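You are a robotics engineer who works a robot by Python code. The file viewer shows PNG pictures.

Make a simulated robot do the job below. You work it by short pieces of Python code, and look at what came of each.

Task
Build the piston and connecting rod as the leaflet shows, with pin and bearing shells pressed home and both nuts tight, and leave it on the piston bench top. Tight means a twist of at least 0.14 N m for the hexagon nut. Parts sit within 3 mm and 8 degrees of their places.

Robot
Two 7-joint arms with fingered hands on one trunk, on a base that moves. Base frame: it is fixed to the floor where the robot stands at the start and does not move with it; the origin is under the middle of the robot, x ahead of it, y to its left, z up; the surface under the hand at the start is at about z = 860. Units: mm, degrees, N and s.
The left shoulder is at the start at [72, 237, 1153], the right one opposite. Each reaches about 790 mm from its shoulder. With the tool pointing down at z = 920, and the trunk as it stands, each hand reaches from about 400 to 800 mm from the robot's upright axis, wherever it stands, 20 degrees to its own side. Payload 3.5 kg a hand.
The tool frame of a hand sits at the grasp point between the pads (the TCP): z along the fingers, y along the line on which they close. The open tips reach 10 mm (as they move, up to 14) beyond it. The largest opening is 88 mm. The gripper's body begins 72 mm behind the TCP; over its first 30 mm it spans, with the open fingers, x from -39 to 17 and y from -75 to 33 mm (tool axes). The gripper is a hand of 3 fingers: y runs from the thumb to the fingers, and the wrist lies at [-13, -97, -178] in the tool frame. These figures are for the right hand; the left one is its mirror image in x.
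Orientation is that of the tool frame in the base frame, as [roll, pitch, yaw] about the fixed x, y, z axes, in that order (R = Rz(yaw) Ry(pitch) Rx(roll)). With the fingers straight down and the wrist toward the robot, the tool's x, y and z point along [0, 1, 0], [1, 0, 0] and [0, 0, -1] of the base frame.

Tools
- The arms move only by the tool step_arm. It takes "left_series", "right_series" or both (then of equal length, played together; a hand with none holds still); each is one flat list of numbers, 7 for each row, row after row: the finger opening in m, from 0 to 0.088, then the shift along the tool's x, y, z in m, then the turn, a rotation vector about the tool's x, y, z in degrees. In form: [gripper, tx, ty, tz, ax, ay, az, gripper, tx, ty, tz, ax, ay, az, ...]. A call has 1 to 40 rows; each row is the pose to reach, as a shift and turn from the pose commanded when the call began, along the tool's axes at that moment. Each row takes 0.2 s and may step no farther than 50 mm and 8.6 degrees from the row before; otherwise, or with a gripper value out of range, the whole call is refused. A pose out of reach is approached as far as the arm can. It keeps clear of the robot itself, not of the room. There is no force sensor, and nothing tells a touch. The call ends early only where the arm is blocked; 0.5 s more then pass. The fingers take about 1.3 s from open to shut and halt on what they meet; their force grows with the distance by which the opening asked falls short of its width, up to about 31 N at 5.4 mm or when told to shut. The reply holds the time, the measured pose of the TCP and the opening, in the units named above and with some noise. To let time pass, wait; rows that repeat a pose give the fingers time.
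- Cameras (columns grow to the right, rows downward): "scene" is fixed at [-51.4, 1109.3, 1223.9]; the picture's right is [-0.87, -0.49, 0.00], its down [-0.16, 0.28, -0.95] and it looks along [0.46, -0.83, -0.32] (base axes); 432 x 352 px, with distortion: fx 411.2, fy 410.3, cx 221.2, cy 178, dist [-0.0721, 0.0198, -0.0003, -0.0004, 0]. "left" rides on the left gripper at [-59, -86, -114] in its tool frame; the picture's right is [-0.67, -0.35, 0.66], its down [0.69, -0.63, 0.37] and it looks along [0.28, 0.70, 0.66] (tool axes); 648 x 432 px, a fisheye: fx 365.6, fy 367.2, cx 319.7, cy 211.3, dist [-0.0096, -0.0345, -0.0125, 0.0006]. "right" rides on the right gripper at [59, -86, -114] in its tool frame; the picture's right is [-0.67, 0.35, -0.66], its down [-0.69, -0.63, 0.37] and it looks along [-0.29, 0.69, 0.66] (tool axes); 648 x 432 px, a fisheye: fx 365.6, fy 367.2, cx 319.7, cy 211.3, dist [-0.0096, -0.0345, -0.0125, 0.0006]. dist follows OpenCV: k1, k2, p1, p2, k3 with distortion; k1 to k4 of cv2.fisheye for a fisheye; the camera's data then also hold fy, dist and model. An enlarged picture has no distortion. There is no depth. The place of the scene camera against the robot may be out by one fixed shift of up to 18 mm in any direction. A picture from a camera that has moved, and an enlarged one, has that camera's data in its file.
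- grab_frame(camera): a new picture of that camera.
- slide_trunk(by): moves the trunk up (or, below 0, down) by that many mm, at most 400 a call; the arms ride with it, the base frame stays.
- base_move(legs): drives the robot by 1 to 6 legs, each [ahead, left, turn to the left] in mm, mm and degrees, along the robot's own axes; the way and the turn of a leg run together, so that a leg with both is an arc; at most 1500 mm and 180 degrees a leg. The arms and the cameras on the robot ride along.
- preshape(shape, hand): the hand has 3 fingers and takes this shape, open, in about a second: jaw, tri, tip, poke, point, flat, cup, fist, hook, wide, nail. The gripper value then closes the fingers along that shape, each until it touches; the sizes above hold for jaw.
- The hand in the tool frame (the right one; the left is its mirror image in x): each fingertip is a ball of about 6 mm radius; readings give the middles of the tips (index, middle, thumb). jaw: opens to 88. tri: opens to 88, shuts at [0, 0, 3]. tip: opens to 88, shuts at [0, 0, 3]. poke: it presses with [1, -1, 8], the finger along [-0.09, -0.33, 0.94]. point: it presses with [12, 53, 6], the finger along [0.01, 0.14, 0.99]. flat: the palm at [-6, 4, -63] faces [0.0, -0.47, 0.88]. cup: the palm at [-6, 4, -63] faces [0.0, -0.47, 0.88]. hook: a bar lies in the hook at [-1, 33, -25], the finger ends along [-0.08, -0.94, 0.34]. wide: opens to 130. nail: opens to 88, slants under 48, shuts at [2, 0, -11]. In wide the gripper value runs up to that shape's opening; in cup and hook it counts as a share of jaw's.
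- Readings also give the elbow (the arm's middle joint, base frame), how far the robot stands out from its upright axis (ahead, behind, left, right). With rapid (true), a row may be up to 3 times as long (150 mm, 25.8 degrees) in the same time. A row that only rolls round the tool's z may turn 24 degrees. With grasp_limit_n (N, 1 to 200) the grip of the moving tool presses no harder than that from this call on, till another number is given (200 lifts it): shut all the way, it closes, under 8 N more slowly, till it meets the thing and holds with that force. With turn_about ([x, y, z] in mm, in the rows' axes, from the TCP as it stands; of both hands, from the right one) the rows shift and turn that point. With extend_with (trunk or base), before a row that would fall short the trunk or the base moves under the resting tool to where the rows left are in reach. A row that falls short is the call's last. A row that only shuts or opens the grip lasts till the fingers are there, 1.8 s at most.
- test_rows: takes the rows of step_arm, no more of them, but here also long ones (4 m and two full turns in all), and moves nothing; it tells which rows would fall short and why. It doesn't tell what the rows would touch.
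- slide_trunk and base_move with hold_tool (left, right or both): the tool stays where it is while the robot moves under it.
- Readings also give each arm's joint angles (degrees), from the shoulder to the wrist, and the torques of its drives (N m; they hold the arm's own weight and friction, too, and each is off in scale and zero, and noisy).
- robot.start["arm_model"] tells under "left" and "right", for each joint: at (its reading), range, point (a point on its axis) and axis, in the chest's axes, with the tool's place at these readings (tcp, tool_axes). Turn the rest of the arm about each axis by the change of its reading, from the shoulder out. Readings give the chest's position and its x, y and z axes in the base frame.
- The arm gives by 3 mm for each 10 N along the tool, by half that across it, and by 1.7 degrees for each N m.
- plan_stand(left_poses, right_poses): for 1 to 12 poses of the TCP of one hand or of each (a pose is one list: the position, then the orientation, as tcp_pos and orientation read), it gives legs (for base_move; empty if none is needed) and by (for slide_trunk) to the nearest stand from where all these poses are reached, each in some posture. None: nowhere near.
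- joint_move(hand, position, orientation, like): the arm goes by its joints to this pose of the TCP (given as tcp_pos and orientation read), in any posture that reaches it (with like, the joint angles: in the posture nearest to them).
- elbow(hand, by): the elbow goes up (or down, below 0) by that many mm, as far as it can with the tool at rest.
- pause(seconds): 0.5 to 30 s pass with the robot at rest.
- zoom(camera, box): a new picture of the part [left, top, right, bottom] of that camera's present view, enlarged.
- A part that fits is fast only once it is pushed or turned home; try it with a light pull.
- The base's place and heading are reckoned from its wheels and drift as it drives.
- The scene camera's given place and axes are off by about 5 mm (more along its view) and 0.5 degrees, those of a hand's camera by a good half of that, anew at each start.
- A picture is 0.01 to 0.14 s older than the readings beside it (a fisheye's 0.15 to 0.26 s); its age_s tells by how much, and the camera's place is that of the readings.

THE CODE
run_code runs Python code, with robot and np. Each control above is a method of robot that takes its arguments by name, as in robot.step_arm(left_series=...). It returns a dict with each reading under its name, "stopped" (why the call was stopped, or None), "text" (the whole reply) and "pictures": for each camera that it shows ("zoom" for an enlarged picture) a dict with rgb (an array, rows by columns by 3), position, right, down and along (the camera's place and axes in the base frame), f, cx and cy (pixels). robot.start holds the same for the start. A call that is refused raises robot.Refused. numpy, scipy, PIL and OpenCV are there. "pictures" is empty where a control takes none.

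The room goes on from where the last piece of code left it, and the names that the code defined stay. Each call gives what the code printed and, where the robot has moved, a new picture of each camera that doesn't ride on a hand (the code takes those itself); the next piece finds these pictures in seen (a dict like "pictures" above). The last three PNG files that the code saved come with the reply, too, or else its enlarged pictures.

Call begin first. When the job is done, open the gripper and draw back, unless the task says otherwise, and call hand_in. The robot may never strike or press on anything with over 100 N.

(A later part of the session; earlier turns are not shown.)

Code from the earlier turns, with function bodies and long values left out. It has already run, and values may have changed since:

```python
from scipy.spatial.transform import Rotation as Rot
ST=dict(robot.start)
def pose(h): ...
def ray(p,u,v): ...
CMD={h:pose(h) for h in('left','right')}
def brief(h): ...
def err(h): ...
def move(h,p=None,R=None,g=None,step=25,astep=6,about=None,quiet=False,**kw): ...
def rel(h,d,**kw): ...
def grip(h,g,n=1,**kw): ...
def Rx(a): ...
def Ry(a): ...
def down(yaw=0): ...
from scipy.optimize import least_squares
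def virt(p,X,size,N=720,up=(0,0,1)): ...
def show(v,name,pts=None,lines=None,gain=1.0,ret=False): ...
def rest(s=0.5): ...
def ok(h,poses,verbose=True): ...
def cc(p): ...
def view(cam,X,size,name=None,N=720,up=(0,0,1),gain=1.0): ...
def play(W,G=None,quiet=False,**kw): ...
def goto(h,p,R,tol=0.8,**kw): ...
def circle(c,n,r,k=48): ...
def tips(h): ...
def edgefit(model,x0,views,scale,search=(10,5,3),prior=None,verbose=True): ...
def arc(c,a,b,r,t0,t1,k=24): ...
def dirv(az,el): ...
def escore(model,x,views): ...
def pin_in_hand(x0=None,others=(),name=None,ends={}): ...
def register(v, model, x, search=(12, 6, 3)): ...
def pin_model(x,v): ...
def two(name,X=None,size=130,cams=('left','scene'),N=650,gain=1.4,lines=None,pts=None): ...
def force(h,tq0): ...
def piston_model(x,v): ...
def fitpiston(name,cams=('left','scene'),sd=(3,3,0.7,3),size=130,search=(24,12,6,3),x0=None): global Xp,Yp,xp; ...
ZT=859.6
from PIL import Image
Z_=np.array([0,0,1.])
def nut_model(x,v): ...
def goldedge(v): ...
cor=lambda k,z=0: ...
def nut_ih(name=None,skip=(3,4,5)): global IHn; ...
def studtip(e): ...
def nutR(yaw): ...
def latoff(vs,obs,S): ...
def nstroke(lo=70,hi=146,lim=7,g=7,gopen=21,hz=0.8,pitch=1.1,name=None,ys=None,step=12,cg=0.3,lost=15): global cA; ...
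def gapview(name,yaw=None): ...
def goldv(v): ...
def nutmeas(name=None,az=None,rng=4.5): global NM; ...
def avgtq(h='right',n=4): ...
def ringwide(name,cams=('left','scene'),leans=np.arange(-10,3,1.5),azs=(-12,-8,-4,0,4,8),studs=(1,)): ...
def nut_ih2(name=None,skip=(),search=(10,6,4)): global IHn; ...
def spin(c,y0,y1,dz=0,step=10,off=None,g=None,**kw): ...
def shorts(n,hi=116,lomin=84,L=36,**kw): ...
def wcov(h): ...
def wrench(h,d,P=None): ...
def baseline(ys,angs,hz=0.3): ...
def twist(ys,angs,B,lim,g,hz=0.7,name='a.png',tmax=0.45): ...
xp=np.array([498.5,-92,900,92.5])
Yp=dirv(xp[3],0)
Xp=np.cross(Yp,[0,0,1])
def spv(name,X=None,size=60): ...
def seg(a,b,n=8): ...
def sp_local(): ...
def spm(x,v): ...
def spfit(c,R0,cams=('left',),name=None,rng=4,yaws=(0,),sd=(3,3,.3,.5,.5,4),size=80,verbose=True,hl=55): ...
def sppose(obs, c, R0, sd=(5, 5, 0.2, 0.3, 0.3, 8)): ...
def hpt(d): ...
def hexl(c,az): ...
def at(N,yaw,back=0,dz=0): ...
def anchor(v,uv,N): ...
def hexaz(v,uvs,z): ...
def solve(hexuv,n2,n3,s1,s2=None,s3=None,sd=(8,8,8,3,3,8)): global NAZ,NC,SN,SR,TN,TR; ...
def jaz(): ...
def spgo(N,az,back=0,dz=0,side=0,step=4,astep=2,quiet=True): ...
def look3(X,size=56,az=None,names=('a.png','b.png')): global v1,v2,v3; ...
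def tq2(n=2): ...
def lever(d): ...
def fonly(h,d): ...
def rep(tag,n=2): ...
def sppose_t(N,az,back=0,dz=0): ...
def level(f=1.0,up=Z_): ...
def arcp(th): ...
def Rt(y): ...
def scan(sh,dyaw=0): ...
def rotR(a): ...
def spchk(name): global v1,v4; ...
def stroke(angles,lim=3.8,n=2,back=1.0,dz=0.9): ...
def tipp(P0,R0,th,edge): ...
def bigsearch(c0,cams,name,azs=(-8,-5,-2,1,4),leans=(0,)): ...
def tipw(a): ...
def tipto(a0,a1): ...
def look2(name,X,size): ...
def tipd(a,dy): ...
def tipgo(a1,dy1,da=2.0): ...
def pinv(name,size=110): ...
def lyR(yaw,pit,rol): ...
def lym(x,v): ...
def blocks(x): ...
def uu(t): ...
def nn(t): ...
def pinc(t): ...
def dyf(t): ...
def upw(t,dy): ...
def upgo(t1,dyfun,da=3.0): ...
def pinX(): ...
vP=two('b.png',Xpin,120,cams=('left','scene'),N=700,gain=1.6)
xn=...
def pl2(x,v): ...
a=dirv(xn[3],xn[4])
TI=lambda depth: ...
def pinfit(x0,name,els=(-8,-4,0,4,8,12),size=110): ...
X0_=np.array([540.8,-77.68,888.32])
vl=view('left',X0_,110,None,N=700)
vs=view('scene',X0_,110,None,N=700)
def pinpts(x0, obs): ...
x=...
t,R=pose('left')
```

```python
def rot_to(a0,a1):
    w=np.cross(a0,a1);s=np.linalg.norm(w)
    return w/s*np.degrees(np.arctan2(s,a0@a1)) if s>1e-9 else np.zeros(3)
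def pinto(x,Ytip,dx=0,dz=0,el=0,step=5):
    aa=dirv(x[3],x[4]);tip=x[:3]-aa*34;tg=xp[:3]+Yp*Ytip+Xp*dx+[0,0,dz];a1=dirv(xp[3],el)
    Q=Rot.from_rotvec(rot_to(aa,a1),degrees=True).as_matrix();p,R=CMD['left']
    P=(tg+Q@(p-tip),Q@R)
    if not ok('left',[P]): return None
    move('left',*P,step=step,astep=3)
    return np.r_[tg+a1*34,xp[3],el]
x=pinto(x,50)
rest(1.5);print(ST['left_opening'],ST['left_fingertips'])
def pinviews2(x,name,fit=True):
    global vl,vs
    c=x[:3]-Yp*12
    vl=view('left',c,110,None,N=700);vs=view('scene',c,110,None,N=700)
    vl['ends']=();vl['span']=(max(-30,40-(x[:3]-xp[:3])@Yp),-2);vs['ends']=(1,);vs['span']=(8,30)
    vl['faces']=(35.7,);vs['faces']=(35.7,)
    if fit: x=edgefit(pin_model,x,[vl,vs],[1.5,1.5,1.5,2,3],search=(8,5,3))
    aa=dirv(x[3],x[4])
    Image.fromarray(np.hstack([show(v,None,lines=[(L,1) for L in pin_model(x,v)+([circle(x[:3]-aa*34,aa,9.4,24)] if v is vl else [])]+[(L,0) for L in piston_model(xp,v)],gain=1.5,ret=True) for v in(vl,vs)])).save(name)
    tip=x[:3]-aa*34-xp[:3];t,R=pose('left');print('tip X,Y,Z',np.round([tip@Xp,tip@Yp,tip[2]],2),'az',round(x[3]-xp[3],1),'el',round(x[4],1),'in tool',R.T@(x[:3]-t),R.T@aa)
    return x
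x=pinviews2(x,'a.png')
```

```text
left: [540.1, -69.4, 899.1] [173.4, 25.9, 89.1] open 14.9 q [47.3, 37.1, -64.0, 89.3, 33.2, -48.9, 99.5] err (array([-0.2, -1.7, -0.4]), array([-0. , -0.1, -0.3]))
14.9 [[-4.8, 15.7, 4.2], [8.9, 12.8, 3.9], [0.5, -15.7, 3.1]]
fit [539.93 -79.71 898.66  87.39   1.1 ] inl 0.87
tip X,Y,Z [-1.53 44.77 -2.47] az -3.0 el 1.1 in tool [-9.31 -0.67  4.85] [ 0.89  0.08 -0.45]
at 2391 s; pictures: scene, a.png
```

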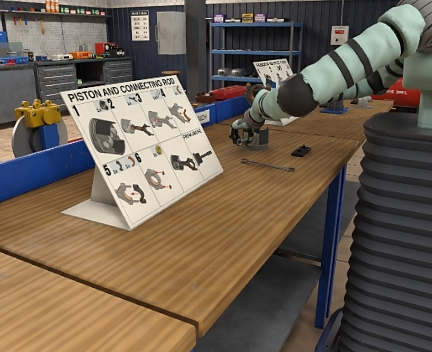

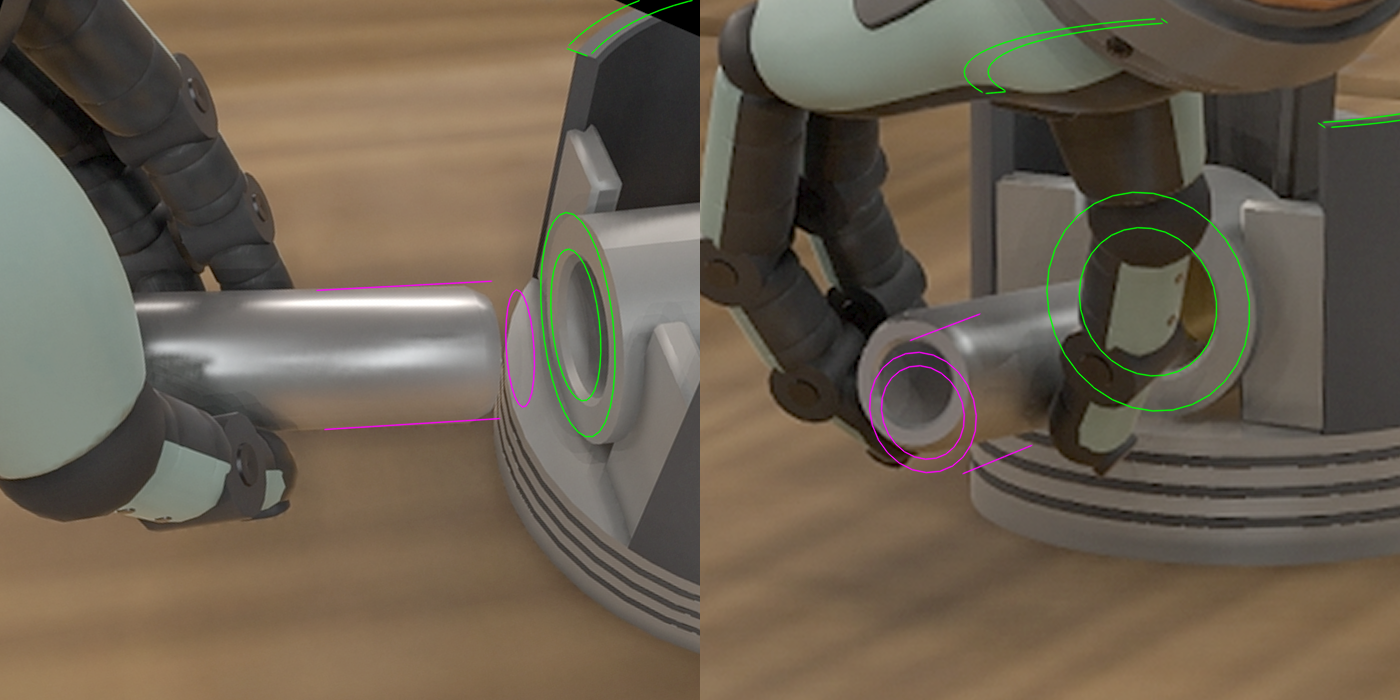

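```python
x=pinpts(x,[(vl,490,352,'F'),(vl,140,293,'S'),(vl,460,286,'S'),(vl,290,429,'S'),(vl,465,418,'S'),(vs,215,382,'R'),(vs,265,311,'S'),(vs,375,282,'S'),(vs,285,442,'S'),(vs,345,432,'S')])
t,R=pose('left');print('in tool',R.T@(x[:3]-t),R.T@dirv(x[3],x[4]),tips('left'))
```

```text
[539.86 -75.49 900.21  89.69   6.94] [ 0.   0.2 -0.  -0.7 -0.2  0.3 -0.5 -0.6 -0.1 -0.7 -1.   0.1 -0.6 -0. ]
in tool [-6.19 -0.43  1.62] [ 0.84  0.05 -0.54] [[556.19 -74.8  898.97]
 [553.47 -62.45 892.95]
 [524.94 -70.64 894.39]]
at 2391 s; pictures: none, as the robot has not moved
```

```python
p,R=CMD['left']
W=[(p+[0,12,-10],R),(p+[0,13,-22],R),(p+[0,13,-24],R)]
if ok('left',W):
    tql=np.array(ST['left_joint torques'])
    move('left',*W[0],step=8,quiet=True);move('left',*W[1],step=4,quiet=True);move('left',*W[2],step=1)
    print(force('left',tql),tips('left'))
    grip('left',19,2,quiet=True);grip('left',23,2,quiet=True);grip('left',27,3,quiet=True);rest(1)
vl,vs=two('a.png',np.array([540,-63,872.]),110,N=700,gain=1.5)
print(tips('left'),brief('right'))
```

```text
left: [538.9, -55.7, 876.2] [173.4, 25.9, 89.1] open 16.2 q [45.8, 37.0, -65.3, 85.9, 30.0, -43.8, 98.7] err (array([-1.4, -1. ,  0.7]), array([-0. , -0.1, -0.3]))
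[-0.04 -0.4  -0.99] [[554.05 -61.16 876.44]
 [552.6  -47.78 871.42]
 [522.79 -56.72 870.83]]
[[557.47 -60.66 877.42]
 [559.73 -48.   871.74]
 [519.29 -57.27 871.93]] right: [535.8, -162.7, 1041.5] [102.5, -89.6, 165.2] open 78.0 q [35.7, 37.9, -48.3, 87.0, -3.0, 10.5, 137.4]
at 2398 s; pictures: scene, a.png
```

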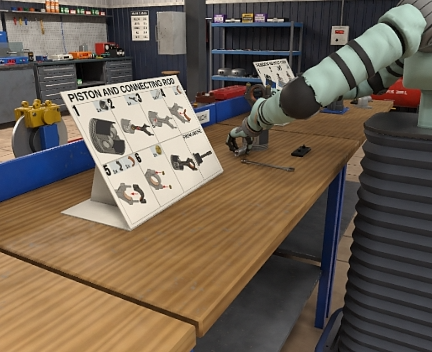

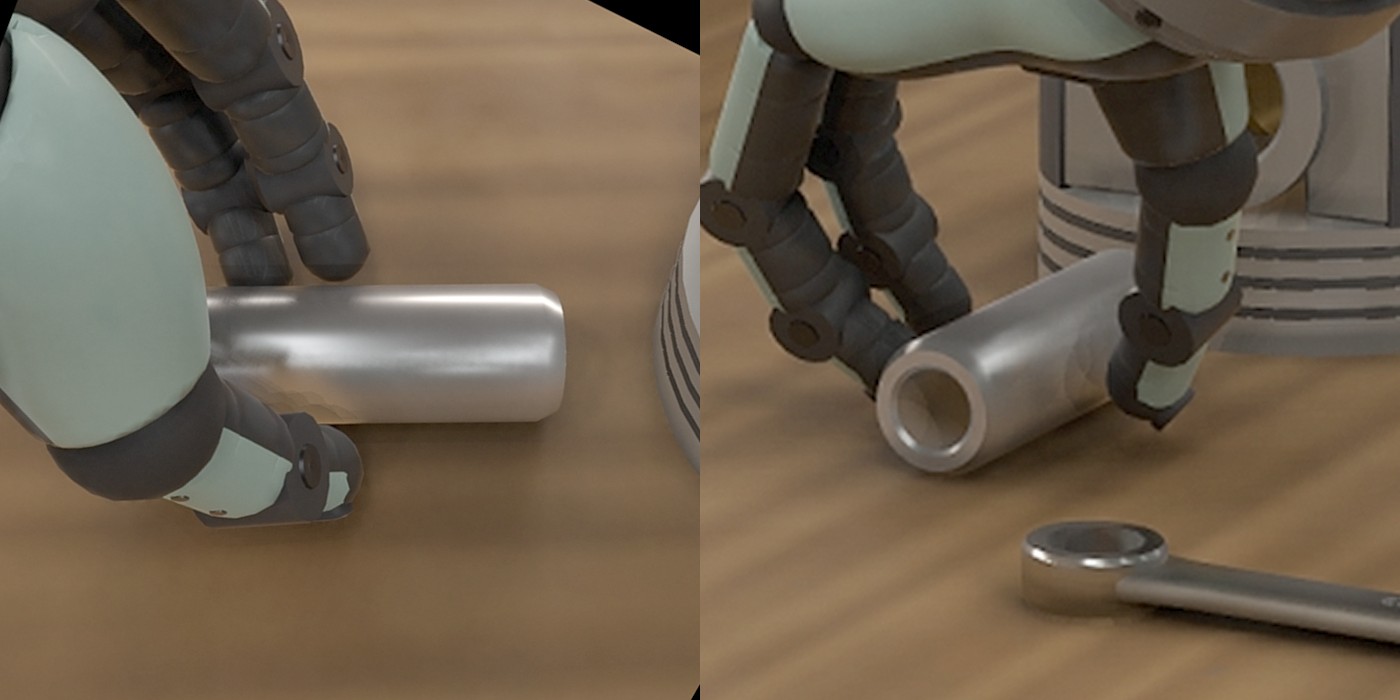

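```python
x=pinpts(np.r_[540,-63,870.6,90,0],[(vl,555,353,'F'),(vl,215,286,'S'),(vl,530,284,'S'),(vl,335,424,'S'),(vl,530,421,'S'),(vs,232,412,'R'),(vs,220,336,'S'),(vs,392,256,'S'),(vs,270,465,'S'),(vs,403,403,'S')])
xn=x.copy();xn[2]=ZT+11;xn[4]=0
a=dirv(xn[3],0);RG=down(xn[3]-90)@Ry(-4)@Rx(-7)
OFF=np.array([1.5,-0.7,2.3])
T=xn[:3]+a*1.5-RG@OFF;print(T)
grip('left',32,2,quiet=True)
W=[(T+[0,0,4],RG)]
if ok('left',W):
    move('left',CMD['left'][0]+[0,0,3],step=3,quiet=True)
    goto('left',*W[0],step=5,astep=4)
print(tips('left'))
vl,vs=two('a.png',xn[:3],110,N=700,gain=1.5,lines=lambda v:[(L,1) for L in pl2(xn,v)])
```

```text
[540.05 -60.99 871.47  86.7   -1.1 ] [-0.   0.2 -0.1 -0.8 -0.2  0.4 -0.4 -0.1 -0.2  0.3  0.1 -0.1 -0.9 -0.2]
[540.47 -60.85 873.07]
left: [540.5, -60.4, 876.7] [173.1, 4.1, 86.7] open 31.3 q [53.0, 31.4, -70.6, 85.3, 35.2, -68.0, 97.2] err (array([ 0. ,  0.5, -0.4]), array([-0.1,  0.1, -0. ])) elbow [274.1, 205.5, 1117.6]
[[563.11 -66.43 876.59]
 [563.48 -52.3  875.12]
 [519.07 -58.97 871.05]]
at 2401 s; pictures: scene, a.png
```

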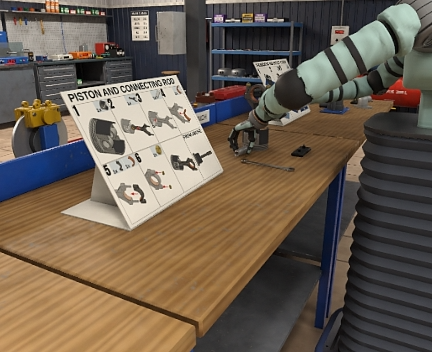

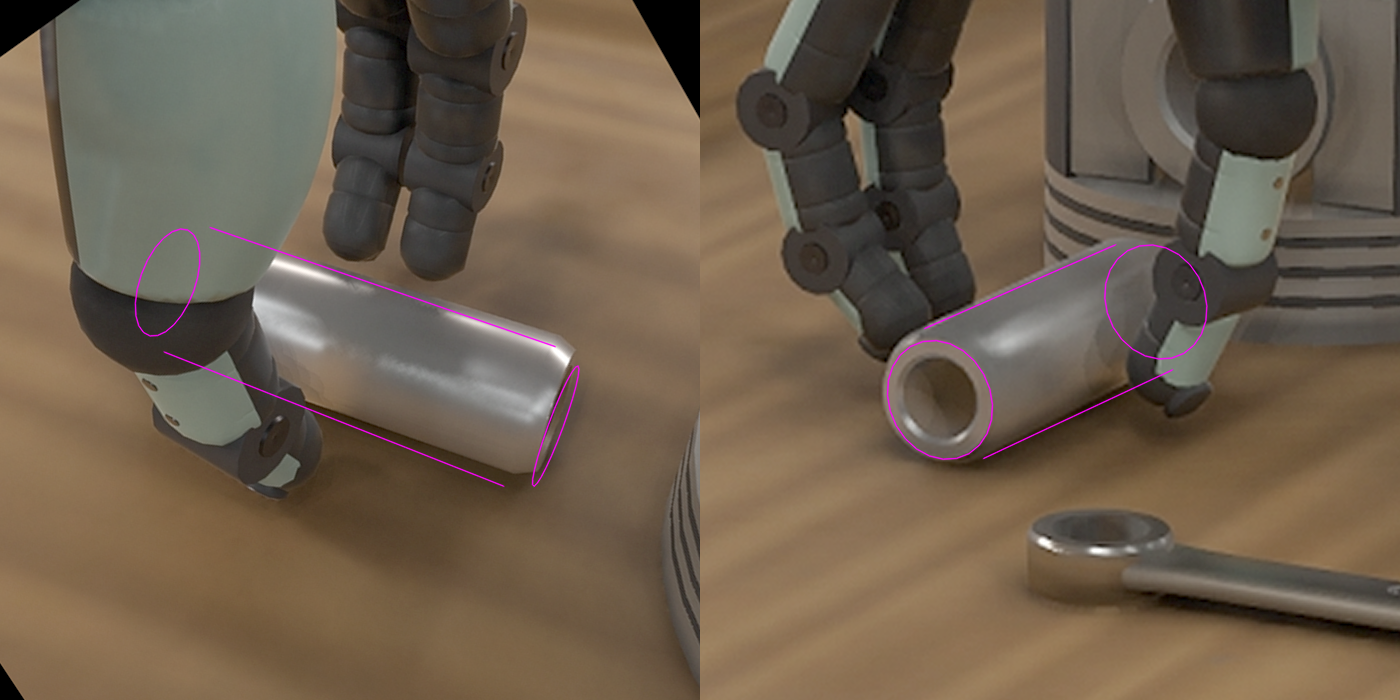

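```python
move('left',T+[0.3,0,0.9],RG,step=2,quiet=True)
grip('left',24,2,quiet=True);grip('left',16,3,quiet=True);print(ST['left_opening'],ST['left_fingertips'],tips('left'))
rel('left',[0,0,10],step=3,quiet=True)
c=xn[:3]+[0,0,10]
A=[view(cm,c,100,None,N=600) for cm in('left','scene')];print(ST['left_fingertips'])
rest(3);print(ST['left_opening'],ST['left_fingertips'])
B=[view(cm,c,100,None,N=600) for cm in('left','scene')]
xe=xn+[0,0,10,0,0]
Image.fromarray(np.vstack([np.hstack([show(v,None,gain=1.5,ret=True,lines=[(L,1) for L in pl2(xe,v)])[80:520] for v in V]) for V in(A,B)])).save('a.png')
```

```text
16.9 [[-5.0, 15.2, 4.7], [10.0, 15.8, 4.3], [-0.1, -17.2, 2.7]] [[556.64 -65.28 871.44]
 [558.04 -50.34 870.87]
 [524.56 -58.67 869.14]]
[[-5.3, 14.8, 3.6], [10.6, 16.0, 2.9], [-0.1, -17.2, 2.7]]
17.6 [[-5.3, 14.8, 3.6], [9.3, 16.5, 3.4], [-0.1, -17.2, 2.7]]
at 2409 s; pictures: scene, a.png
```

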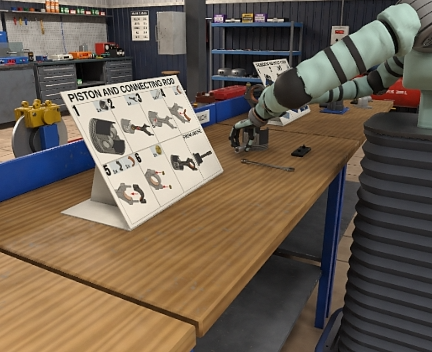

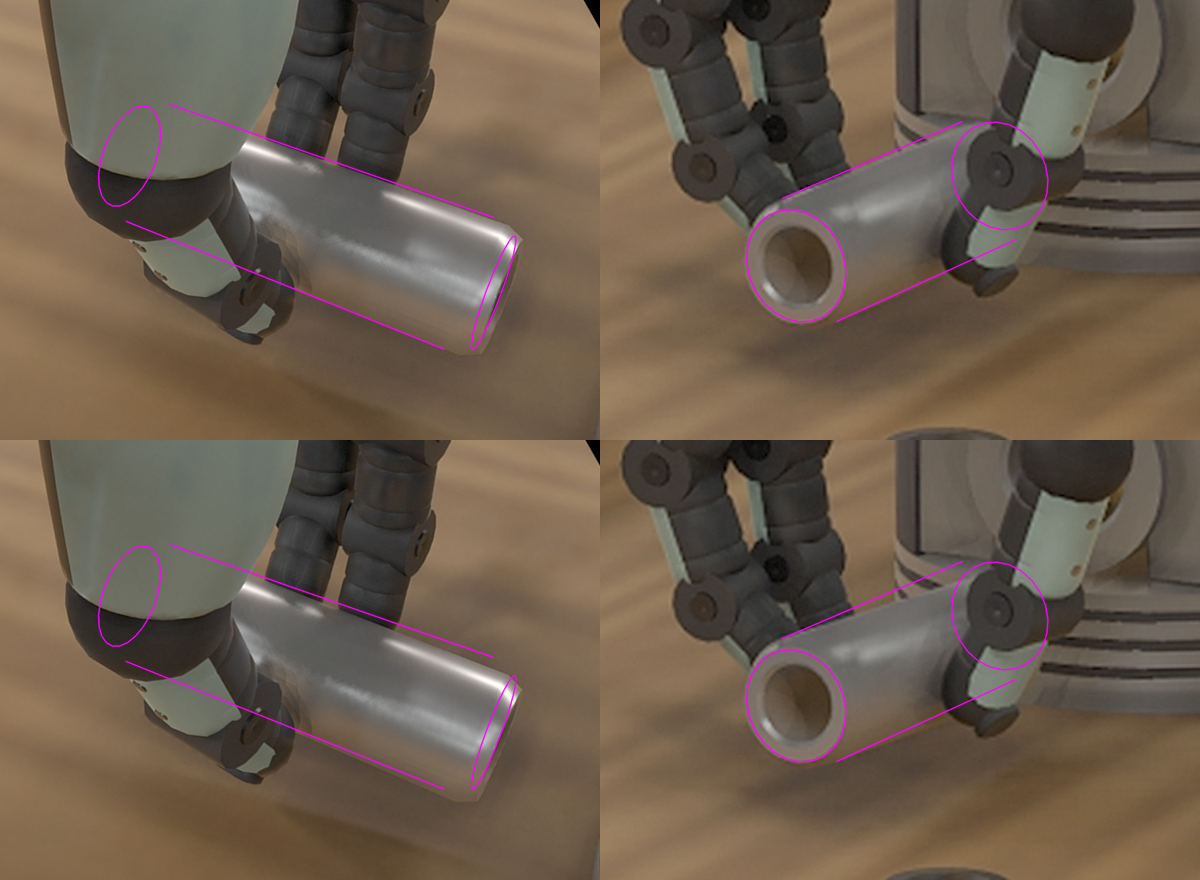

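```python
v0=vP[1]
v3=virt(cc(v0['raw']),xp[:3]+Yp*25,50,700,(0,0,1))
c=xp[:3]
def bl(dx,dz): return [(arc(c+Yp*35.7,Xp,Z_,18,0,360,48),0),(arc(c+Yp*35.7,Xp,Z_,12.2,0,360,48),0),(arc(c+Yp*12.3,Xp,Z_,11.2,-80,80,48),2),(arc(c+Yp*11.0+Xp*dx+Z_*dz,Xp,Z_,12.0,-80,80,48),1),(arc(c+Yp*10.0+Xp*dx+Z_*dz,Xp,Z_,11.2,-80,80,48),3)]
Image.fromarray(np.hstack([show(v3,None,gain=2.2,ret=True),show(v3,None,lines=bl(-2,-2.8),gain=2.2,ret=True)])).save('a.png')
```

```text
at 2409 s; pictures: a.png
```

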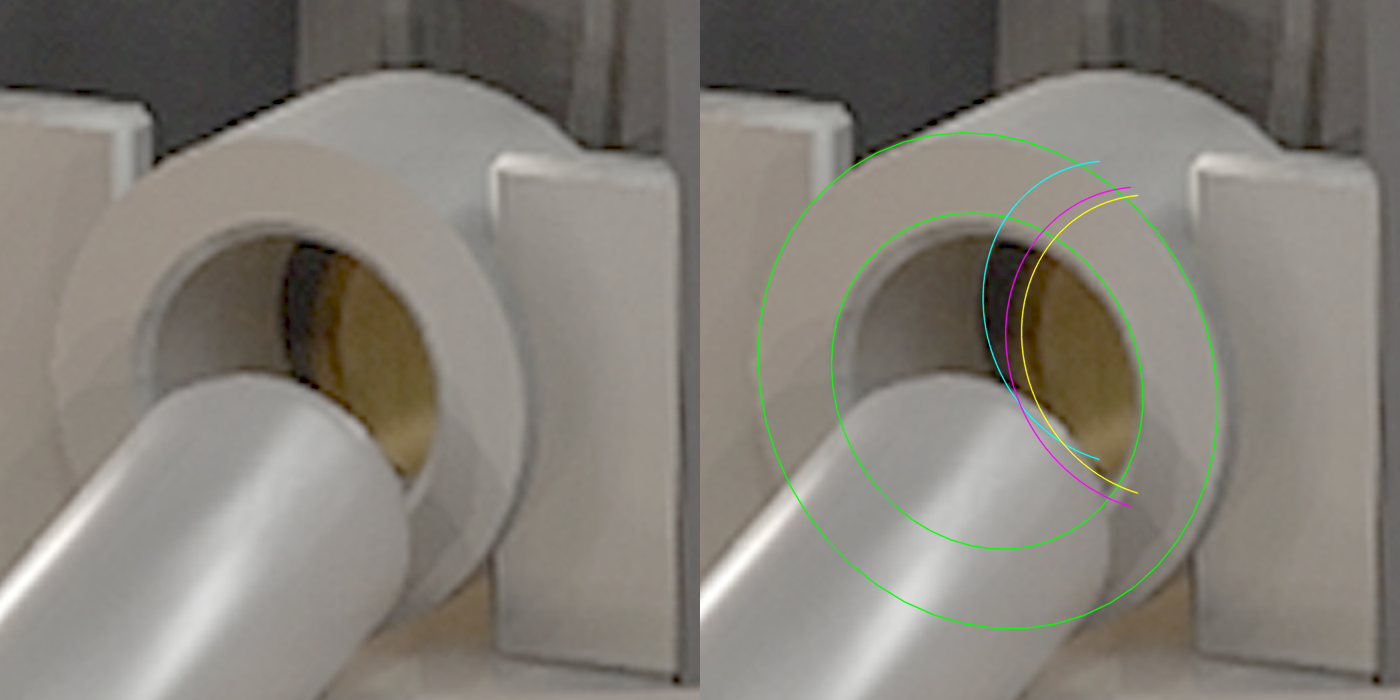

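```python
pL,RL=CMD['left'];pR,RR_=CMD['right']
W={'left':[(pL+[9*k,3*k,0],RL) for k in(1,2,3,4)],'right':[(pR+d,RR_) for d in([0,0,1.5],[0,0,3.0],[1.5,0,3.0],[3,0,3.0])]}
W['right']=[(np.array(p),R) for p,R in W['right']]
if ok('left',W['left']) and ok('right',W['right']): play(W)
def borev(name,dx=0,dz=0):
    global v3
    v3=view('scene',xp[:3]+Yp*25,50,None,N=700)
    Image.fromarray(np.hstack([show(v3,None,gain=2.2,ret=True),show(v3,None,lines=bl(dx,dz),gain=2.2,ret=True)])).save(name)
xp[2]=900.0;c=xp[:3]-Xp*0.3
borev('a.png')
```

```text
left: [576.6, -47.4, 883.4] [173.1, 4.1, 86.7] open 17.5 q [55.9, 30.8, -69.8, 77.6, 37.9, -61.7, 90.6] err (array([-0.2,  1.5, -0.6]), array([-0.1,  0.1, -0. ]))
right: [538.7, -162.8, 1045.2] [125.0, -89.7, 142.9] open 77.8 q [36.5, 38.2, -48.5, 86.9, -2.6, 10.3, 137.7] err (array([ 0.7, -1.8,  2.1]), array([-0.2, -0.2,  0.2]))
at 2410 s; pictures: scene, a.png
```

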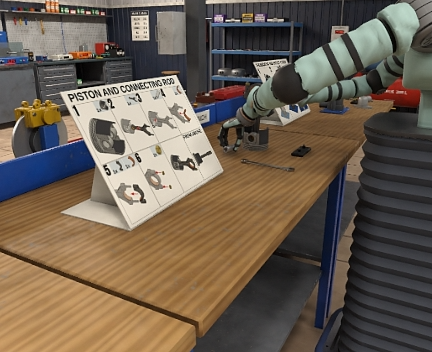

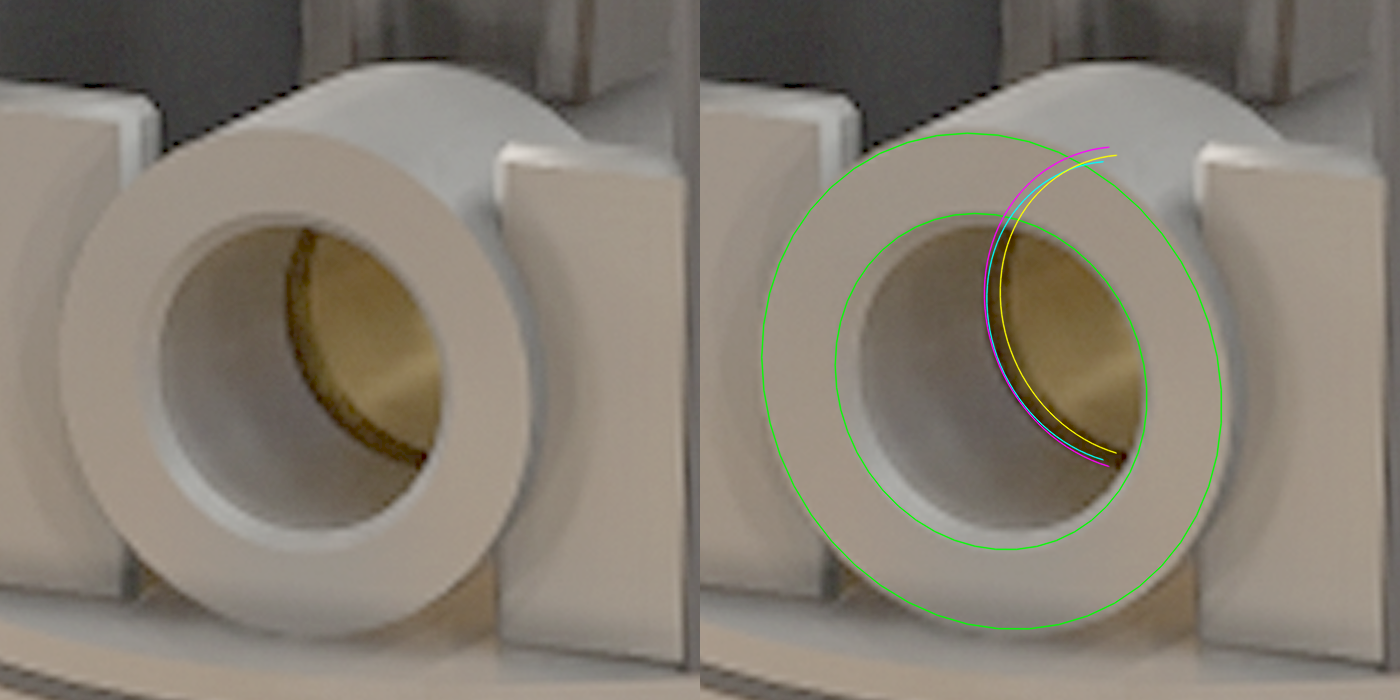

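```python
xp[:3]=c
x=xe+[36,12,0,0,0];x[:3]+=[0,-1.0,-0.3];x[4]=2.0
rel('right',[0.5,0,0],quiet=True)
rel('left',[-20,-4,17],step=12,quiet=True);x[:3]+=[-20,-4,17]
x=pinto(x,43,step=8)
x=pinviews2(x,'a.png',fit=False)
```

```text
left: [539.2, -79.3, 901.2] [172.9, 5.8, 90.5] open 14.9 q [54.0, 29.5, -68.0, 87.7, 37.9, -75.9, 102.5] err (array([-0.8,  0.8, -2.4]), array([ 0.2, -0. ,  0.1]))
tip X,Y,Z [ 0. 43.  0.] az 0.0 el 0.0 in tool [-2.   -0.03  1.42] [ 0.99  0.01 -0.1 ]
at 2413 s; pictures: scene, a.png
```

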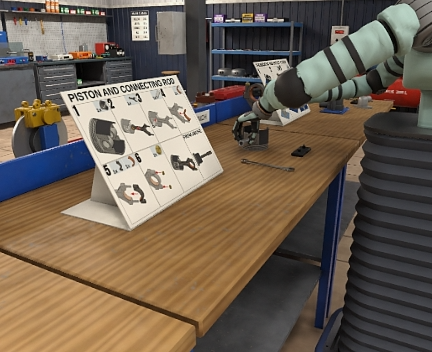

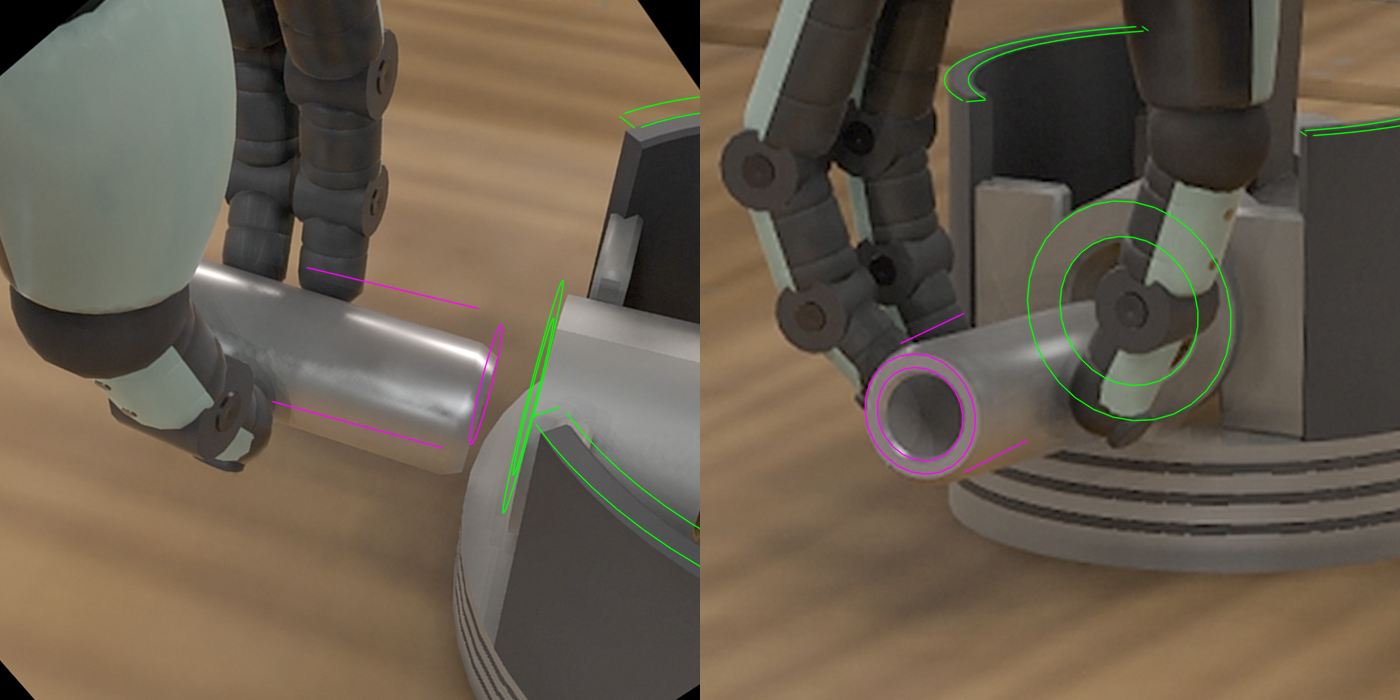

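```python
def pm_(x,v):
    c=x[:3];Y=dirv(x[3],0);X=np.cross(Y,[0,0,1]);L=[]
    for s in(0,180): L+=[arc(c+Z_*31.1,X,Y,45.2,s-47,s+47),arc(c+Z_*31.1,X,Y,41.3,s-47,s+47)]
    L.append(arc(c+Y*35.7,X,Z_,18,60,150,16))
    return L
d=register(vl,pm_,xp,search=(22,12,6,3))
x=pinpts(x,[(vl,481,412,'F'),(vl,202,267,'S'),(vl,462,339,'S'),(vl,285,433,'S'),(vl,440,471,'S'),(vs,220,418,'R'),(vs,220,343,'S'),(vs,388,300,'S'),(vs,252,477,'S'),(vs,365,440,'S')])
def showpin(x,name):
    aa=dirv(x[3],x[4])
    Image.fromarray(np.hstack([show(v,None,lines=[(L,1) for L in pin_model(x,v)+([circle(x[:3]-aa*34,aa,9.4,24)] if v is vl else [])]+[(L,0) for L in piston_model(xp,v)],gain=1.8,ret=True) for v in(vl,vs)])).save(name)
    tip=x[:3]-aa*34-xp[:3];t,R=pose('left');print('tip X,Y,Z',np.round([tip@Xp,tip@Yp,tip[2]],2),'az',round(x[3]-xp[3],1),'el',round(x[4],1),'in tool',R.T@(x[:3]-t),R.T@aa)
showpin(x,'a.png');print(ST['left_fingertips'])
```

```text
reg left [0.82 2.22]
[540.26 -79.86 896.19  93.79   6.5 ] [-0.3  0.2 -0.2 -0.6 -0.3  0.8 -0.5 -0.3 -0.2  0.3 -0.2 -0.6 -0.8 -1. ]
tip X,Y,Z [ 2.88 44.84 -7.65] az 3.4 el 6.5 in tool [-0.06  0.42  5.13] [ 0.98 -0.03 -0.22]
[[-5.3, 15.1, 4.1], [8.9, 15.8, 3.4], [-1.1, -17.3, 3.2]]
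at 2413 s; pictures: a.png
```

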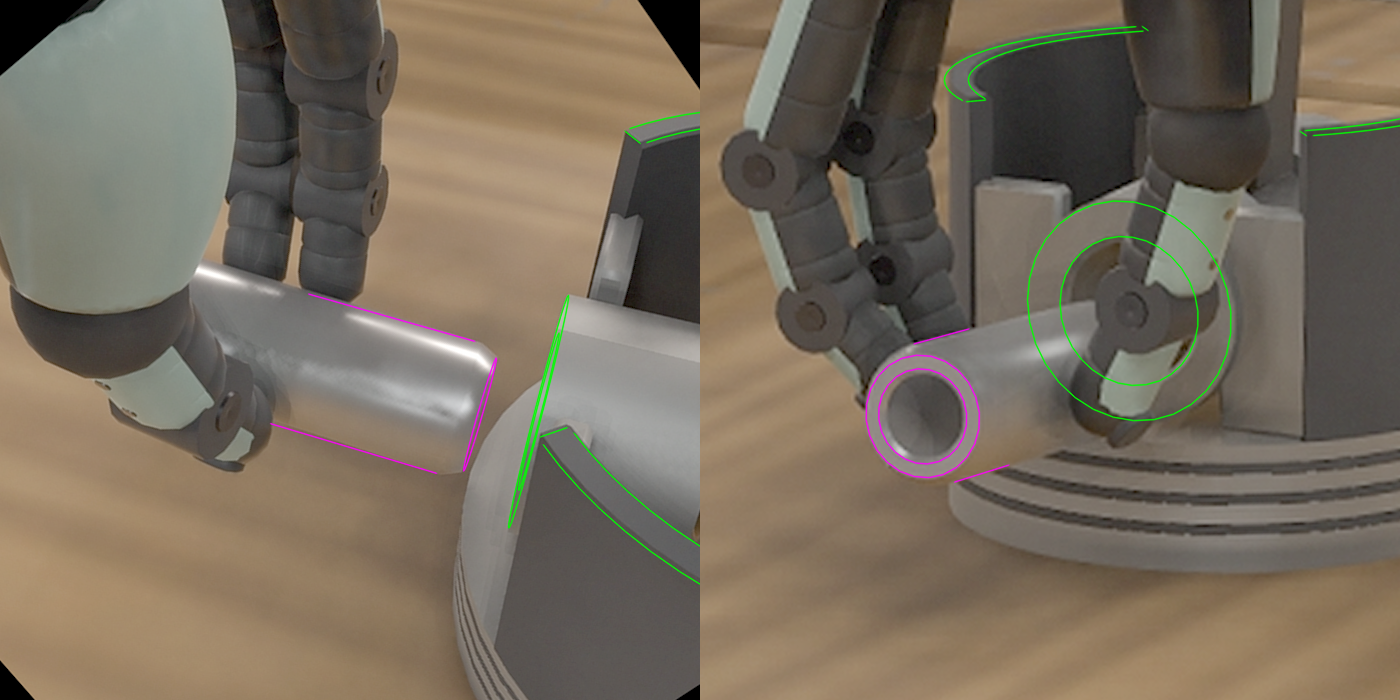

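```python
x=pinto(x,39,dx=0.3,dz=1.0,el=-2,step=4)
def pv3(x,name):
    global vl,vs
    c=x[:3]-Yp*14
    vl=view('left',c,100,None,N=700);vs=view('scene',c,100,None,N=700)
    vl['ends']=();vl['span']=(max(-30,40-(x[:3]-xp[:3])@Yp),-2);vs['ends']=(1,);vs['span']=(8,30)
    vl['faces']=(35.7,);vs['faces']=(35.7,)
    register(vl,pm_,xp,search=(22,12,6,3));showpin(x,name)
pv3(x,'a.png');print(ST['left_fingertips'])
```

```text
left: [539.1, -85.0, 906.0] [172.5, 14.2, 87.3] open 17.4 q [52.9, 33.3, -67.8, 89.5, 36.1, -63.4, 100.6] err (array([-0.3, -0.4, -1.2]), array([ 0.3, -0.1,  0.3]))
reg left [1.1  0.41]
tip X,Y,Z [ 0.3 39.   1. ] az 0.0 el -2.0 in tool [ 1.11 -0.18  6.13] [ 0.98 -0.03 -0.22]
[[-5.2, 15.7, 2.9], [9.5, 15.3, 3.8], [-1.1, -17.3, 3.2]]
at 2415 s; pictures: scene, a.png
```

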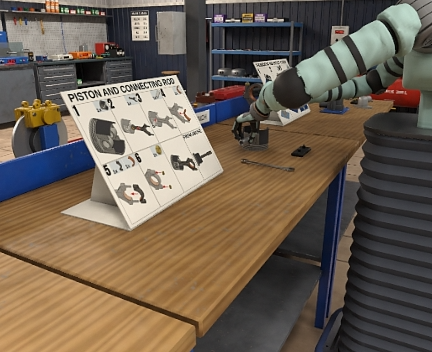

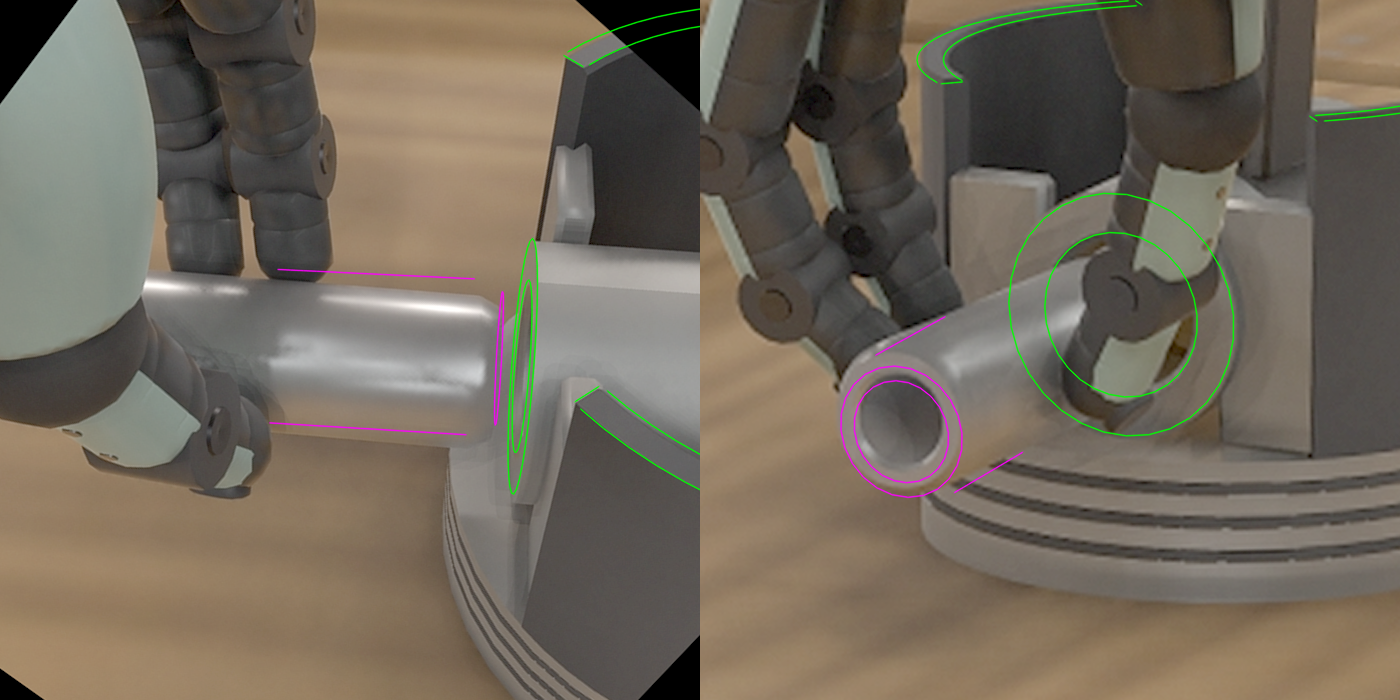

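```python
x=pinpts(x,[(vl,498,372,'F'),(vl,150,274,'S'),(vl,472,295,'S'),(vl,282,434,'S'),(vl,455,448,'S'),(vs,200,420,'R'),(vs,185,340,'S'),(vs,380,258,'S'),(vs,240,484,'S')])
showpin(x,'b.png')
aa=dirv(x[3],x[4]);tip=x[:3]-aa*34-xp[:3]
dX=-(tip@Xp);dZ=-tip[2]+0.5;print(dX,dZ)
if abs(dX)<3 and abs(dZ)<3.5:
    p,R=CMD['left'];tql=np.array(ST['left_joint torques'])
    d0=Xp*dX+Z_*dZ
    W=[(p+d0-Yp*1.5,R)]+[(p+d0+Z_*min(0.1*k,0.6)-Yp*(1.5+2.4*k),R) for k in range(1,9)]
    if ok('left',W):
        play({'left':W});x[:3]+=W[-1][0]-p;print(force('left',tql),ST['left_fingertips'])
        pv3(x,'a.png')
```

```text
[538.37 -85.26 900.    89.23   0.64] [-0.3  0.3 -0.3 -1.5 -0.1  0.4 -0.2 -0.5 -0.3  0.   0.2 -0.  -0.8]
tip X,Y,Z [-1.75 39.19 -0.38] az -1.2 el 0.6 in tool [ 1.19 -1.48  5.74] [ 0.97  0.   -0.26]
1.7486412601017194 0.8776228538254145
left: [542.1, -103.9, 906.9] [172.6, 14.1, 87.6] open 15.7 q [53.8, 29.9, -67.5, 87.2, 36.1, -65.1, 101.0] err (array([ 0.7,  1.4, -1.8]), array([0.4, 0. , 0.6]))
[ 0.87 -3.1  -1.81] [[-5.5, 13.4, 2.6], [8.2, 14.5, 3.9], [1.4, -15.5, 2.5]]
reg left [0.83 0.75]
tip X,Y,Z [-0.   18.49  1.1 ] az -1.2 el 0.6 in tool [-0.73 -2.47  5.5 ] [ 0.97  0.   -0.26]
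at 2417 s; pictures: scene, b.png, a.png
```

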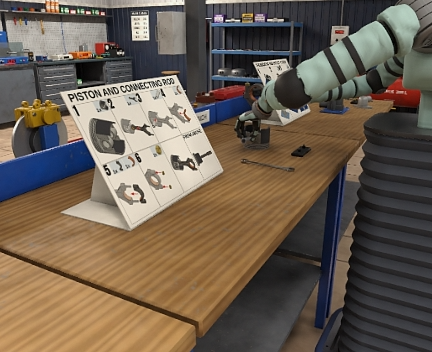

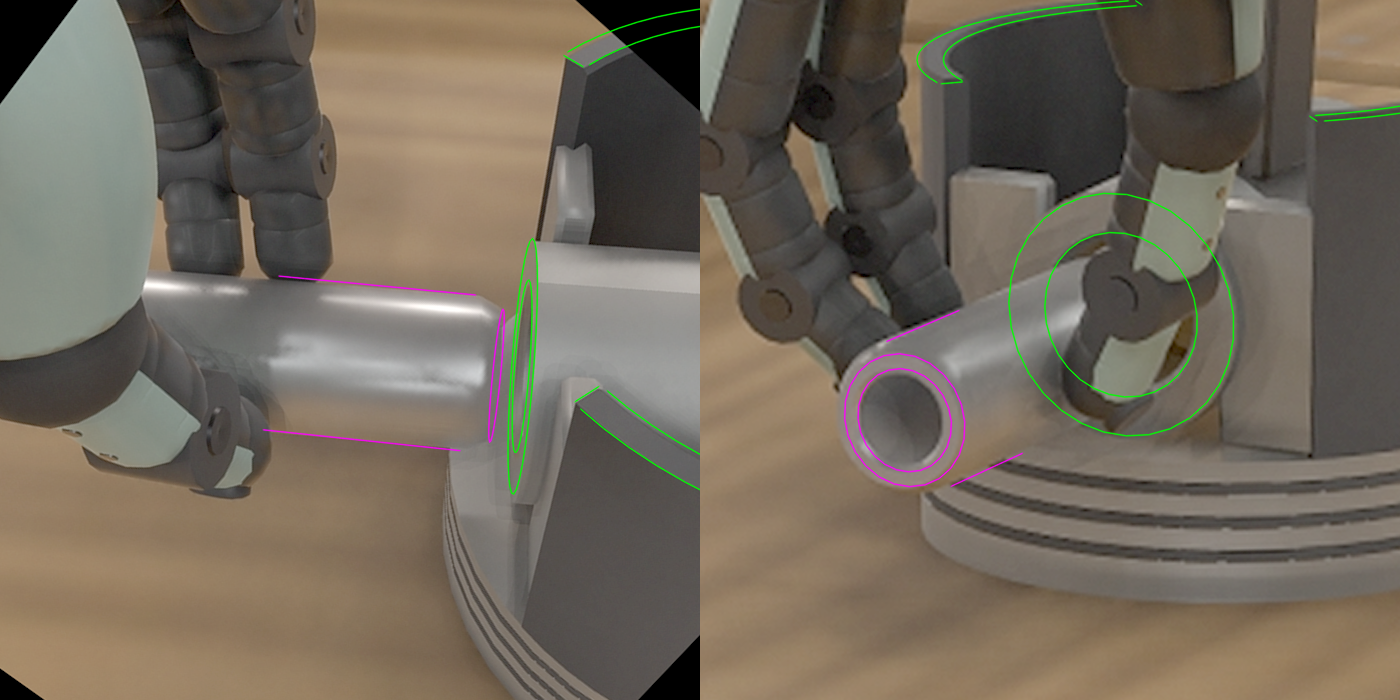

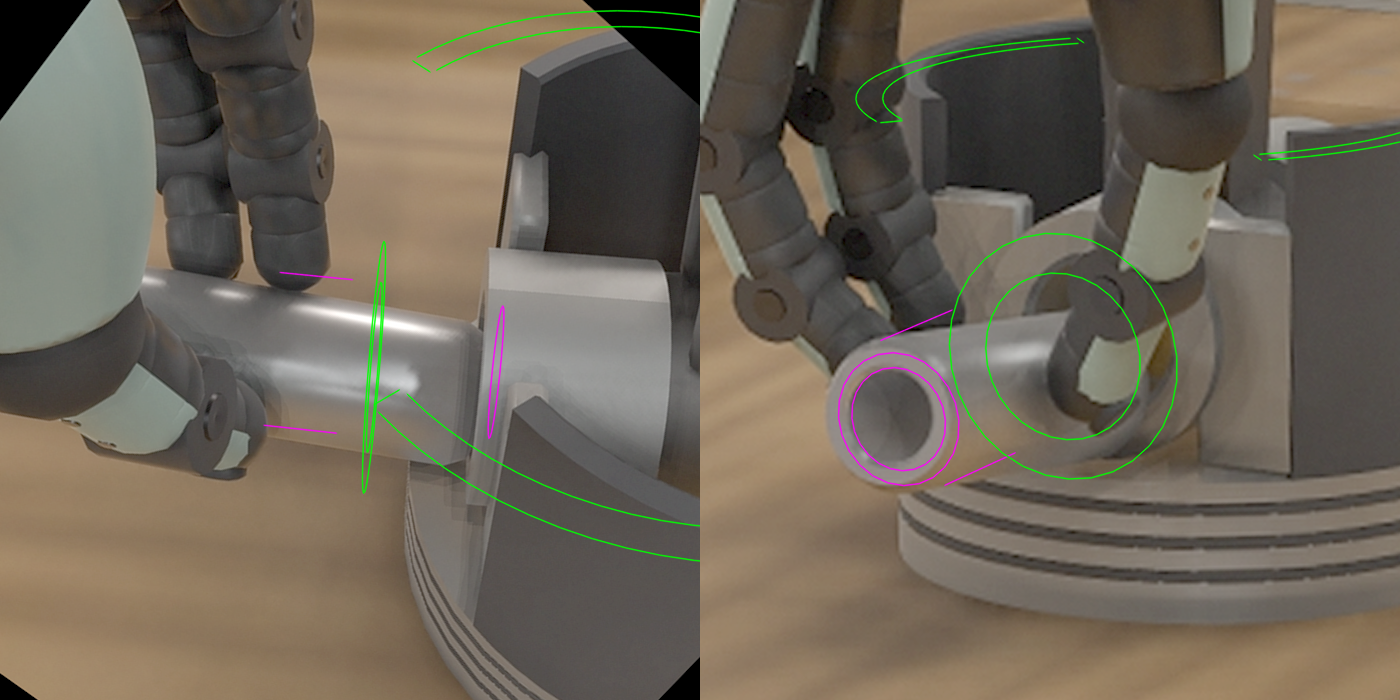

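```python
x_old=xp.copy()
vs_=fitpiston('a.png',('left','scene'),x0=xp+[0,-15,0,0]);print(xp)
two('b.png',np.array([538,-165,970.]),260,cams=('right','scene'),N=700,gain=1.6)
print(brief('right'),err('right'),tips('right'),tips('left'))
```

```text
fit [ 540.47 -174.03  899.51   89.81] inl 0.64
[ 540.47 -174.03  899.51   89.81]
right: [540.1, -163.5, 1043.5] [140.5, -89.6, 127.4] open 77.9 q [36.7, 38.4, -48.7, 87.0, -2.5, 10.0, 137.9] (array([ 1.6, -2.5,  0.4]), array([-0.3, -0.2,  0.2])) [[ 587.23 -163.21 1046.1 ]
 [ 584.65 -161.59 1032.88]
 [ 492.91 -159.88 1040.88]] [[ 555.48 -110.01  907.41]
 [ 557.28  -97.06  902.96]
 [ 527.08 -103.    902.22]]
at 2417 s; pictures: a.png, b.png
```

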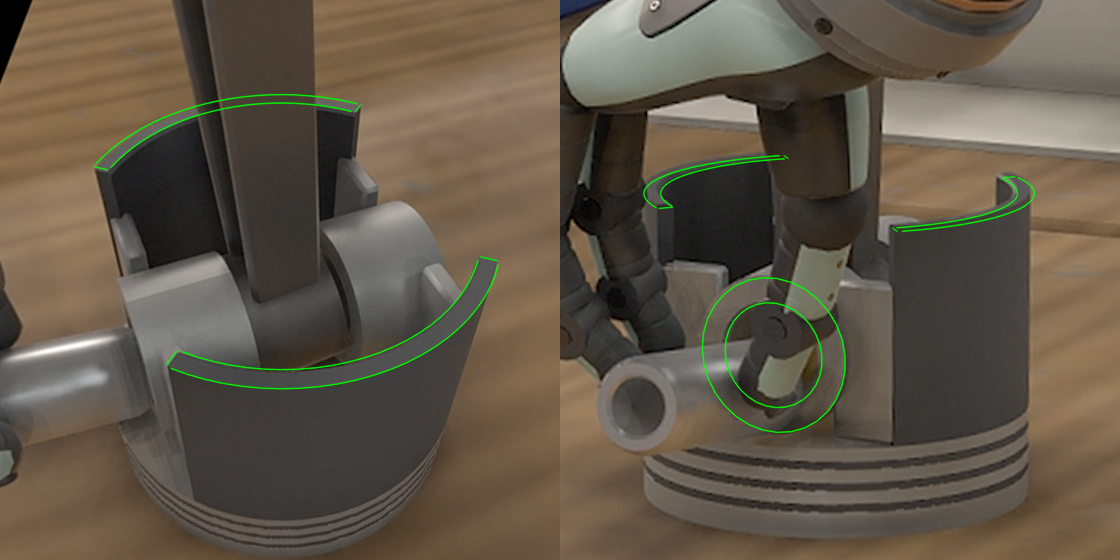

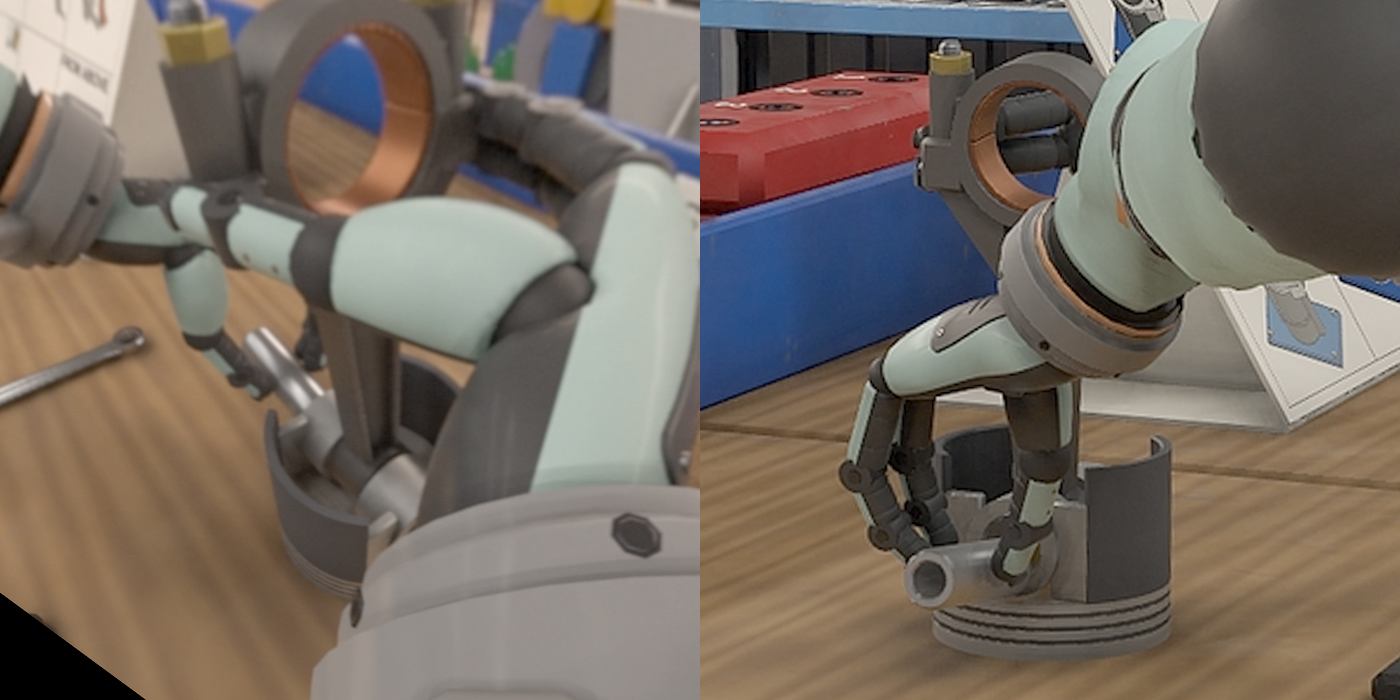

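```python
p,R=CMD['left']
W=[(p+d,R) for d in map(np.array,([0,7,0],[0,15,-3],[0,23,-12],[0,28,-19],[0,30,-23],[0,30,-24.5]))]
if ok('left',W):
    play({'left':W},grasp_limit_n=6)
    print(tips('left'))
    grip('left',23,2,quiet=True);grip('left',28,3,quiet=True);rest(0.6)
vl,vs=two('a.png',np.array([541,-74,872.]),110,N=700,gain=1.5)
print(tips('left'))
```

```text
left: [541.8, -76.1, 888.5] [172.3, 14.5, 87.3] open 18.4 q [50.9, 33.0, -67.6, 86.6, 33.1, -59.1, 98.6] err (array([ 0.4, -0.8,  4.3]), array([-0. , -0.2,  0.4]))
[[554.93 -81.55 888.59]
 [557.31 -68.08 886.37]
 [526.37 -76.5  884.56]]
[[562.6  -79.71 887.51]
 [564.72 -65.95 883.53]
 [523.35 -75.15 881.15]]
at 2421 s; pictures: scene, a.png
```

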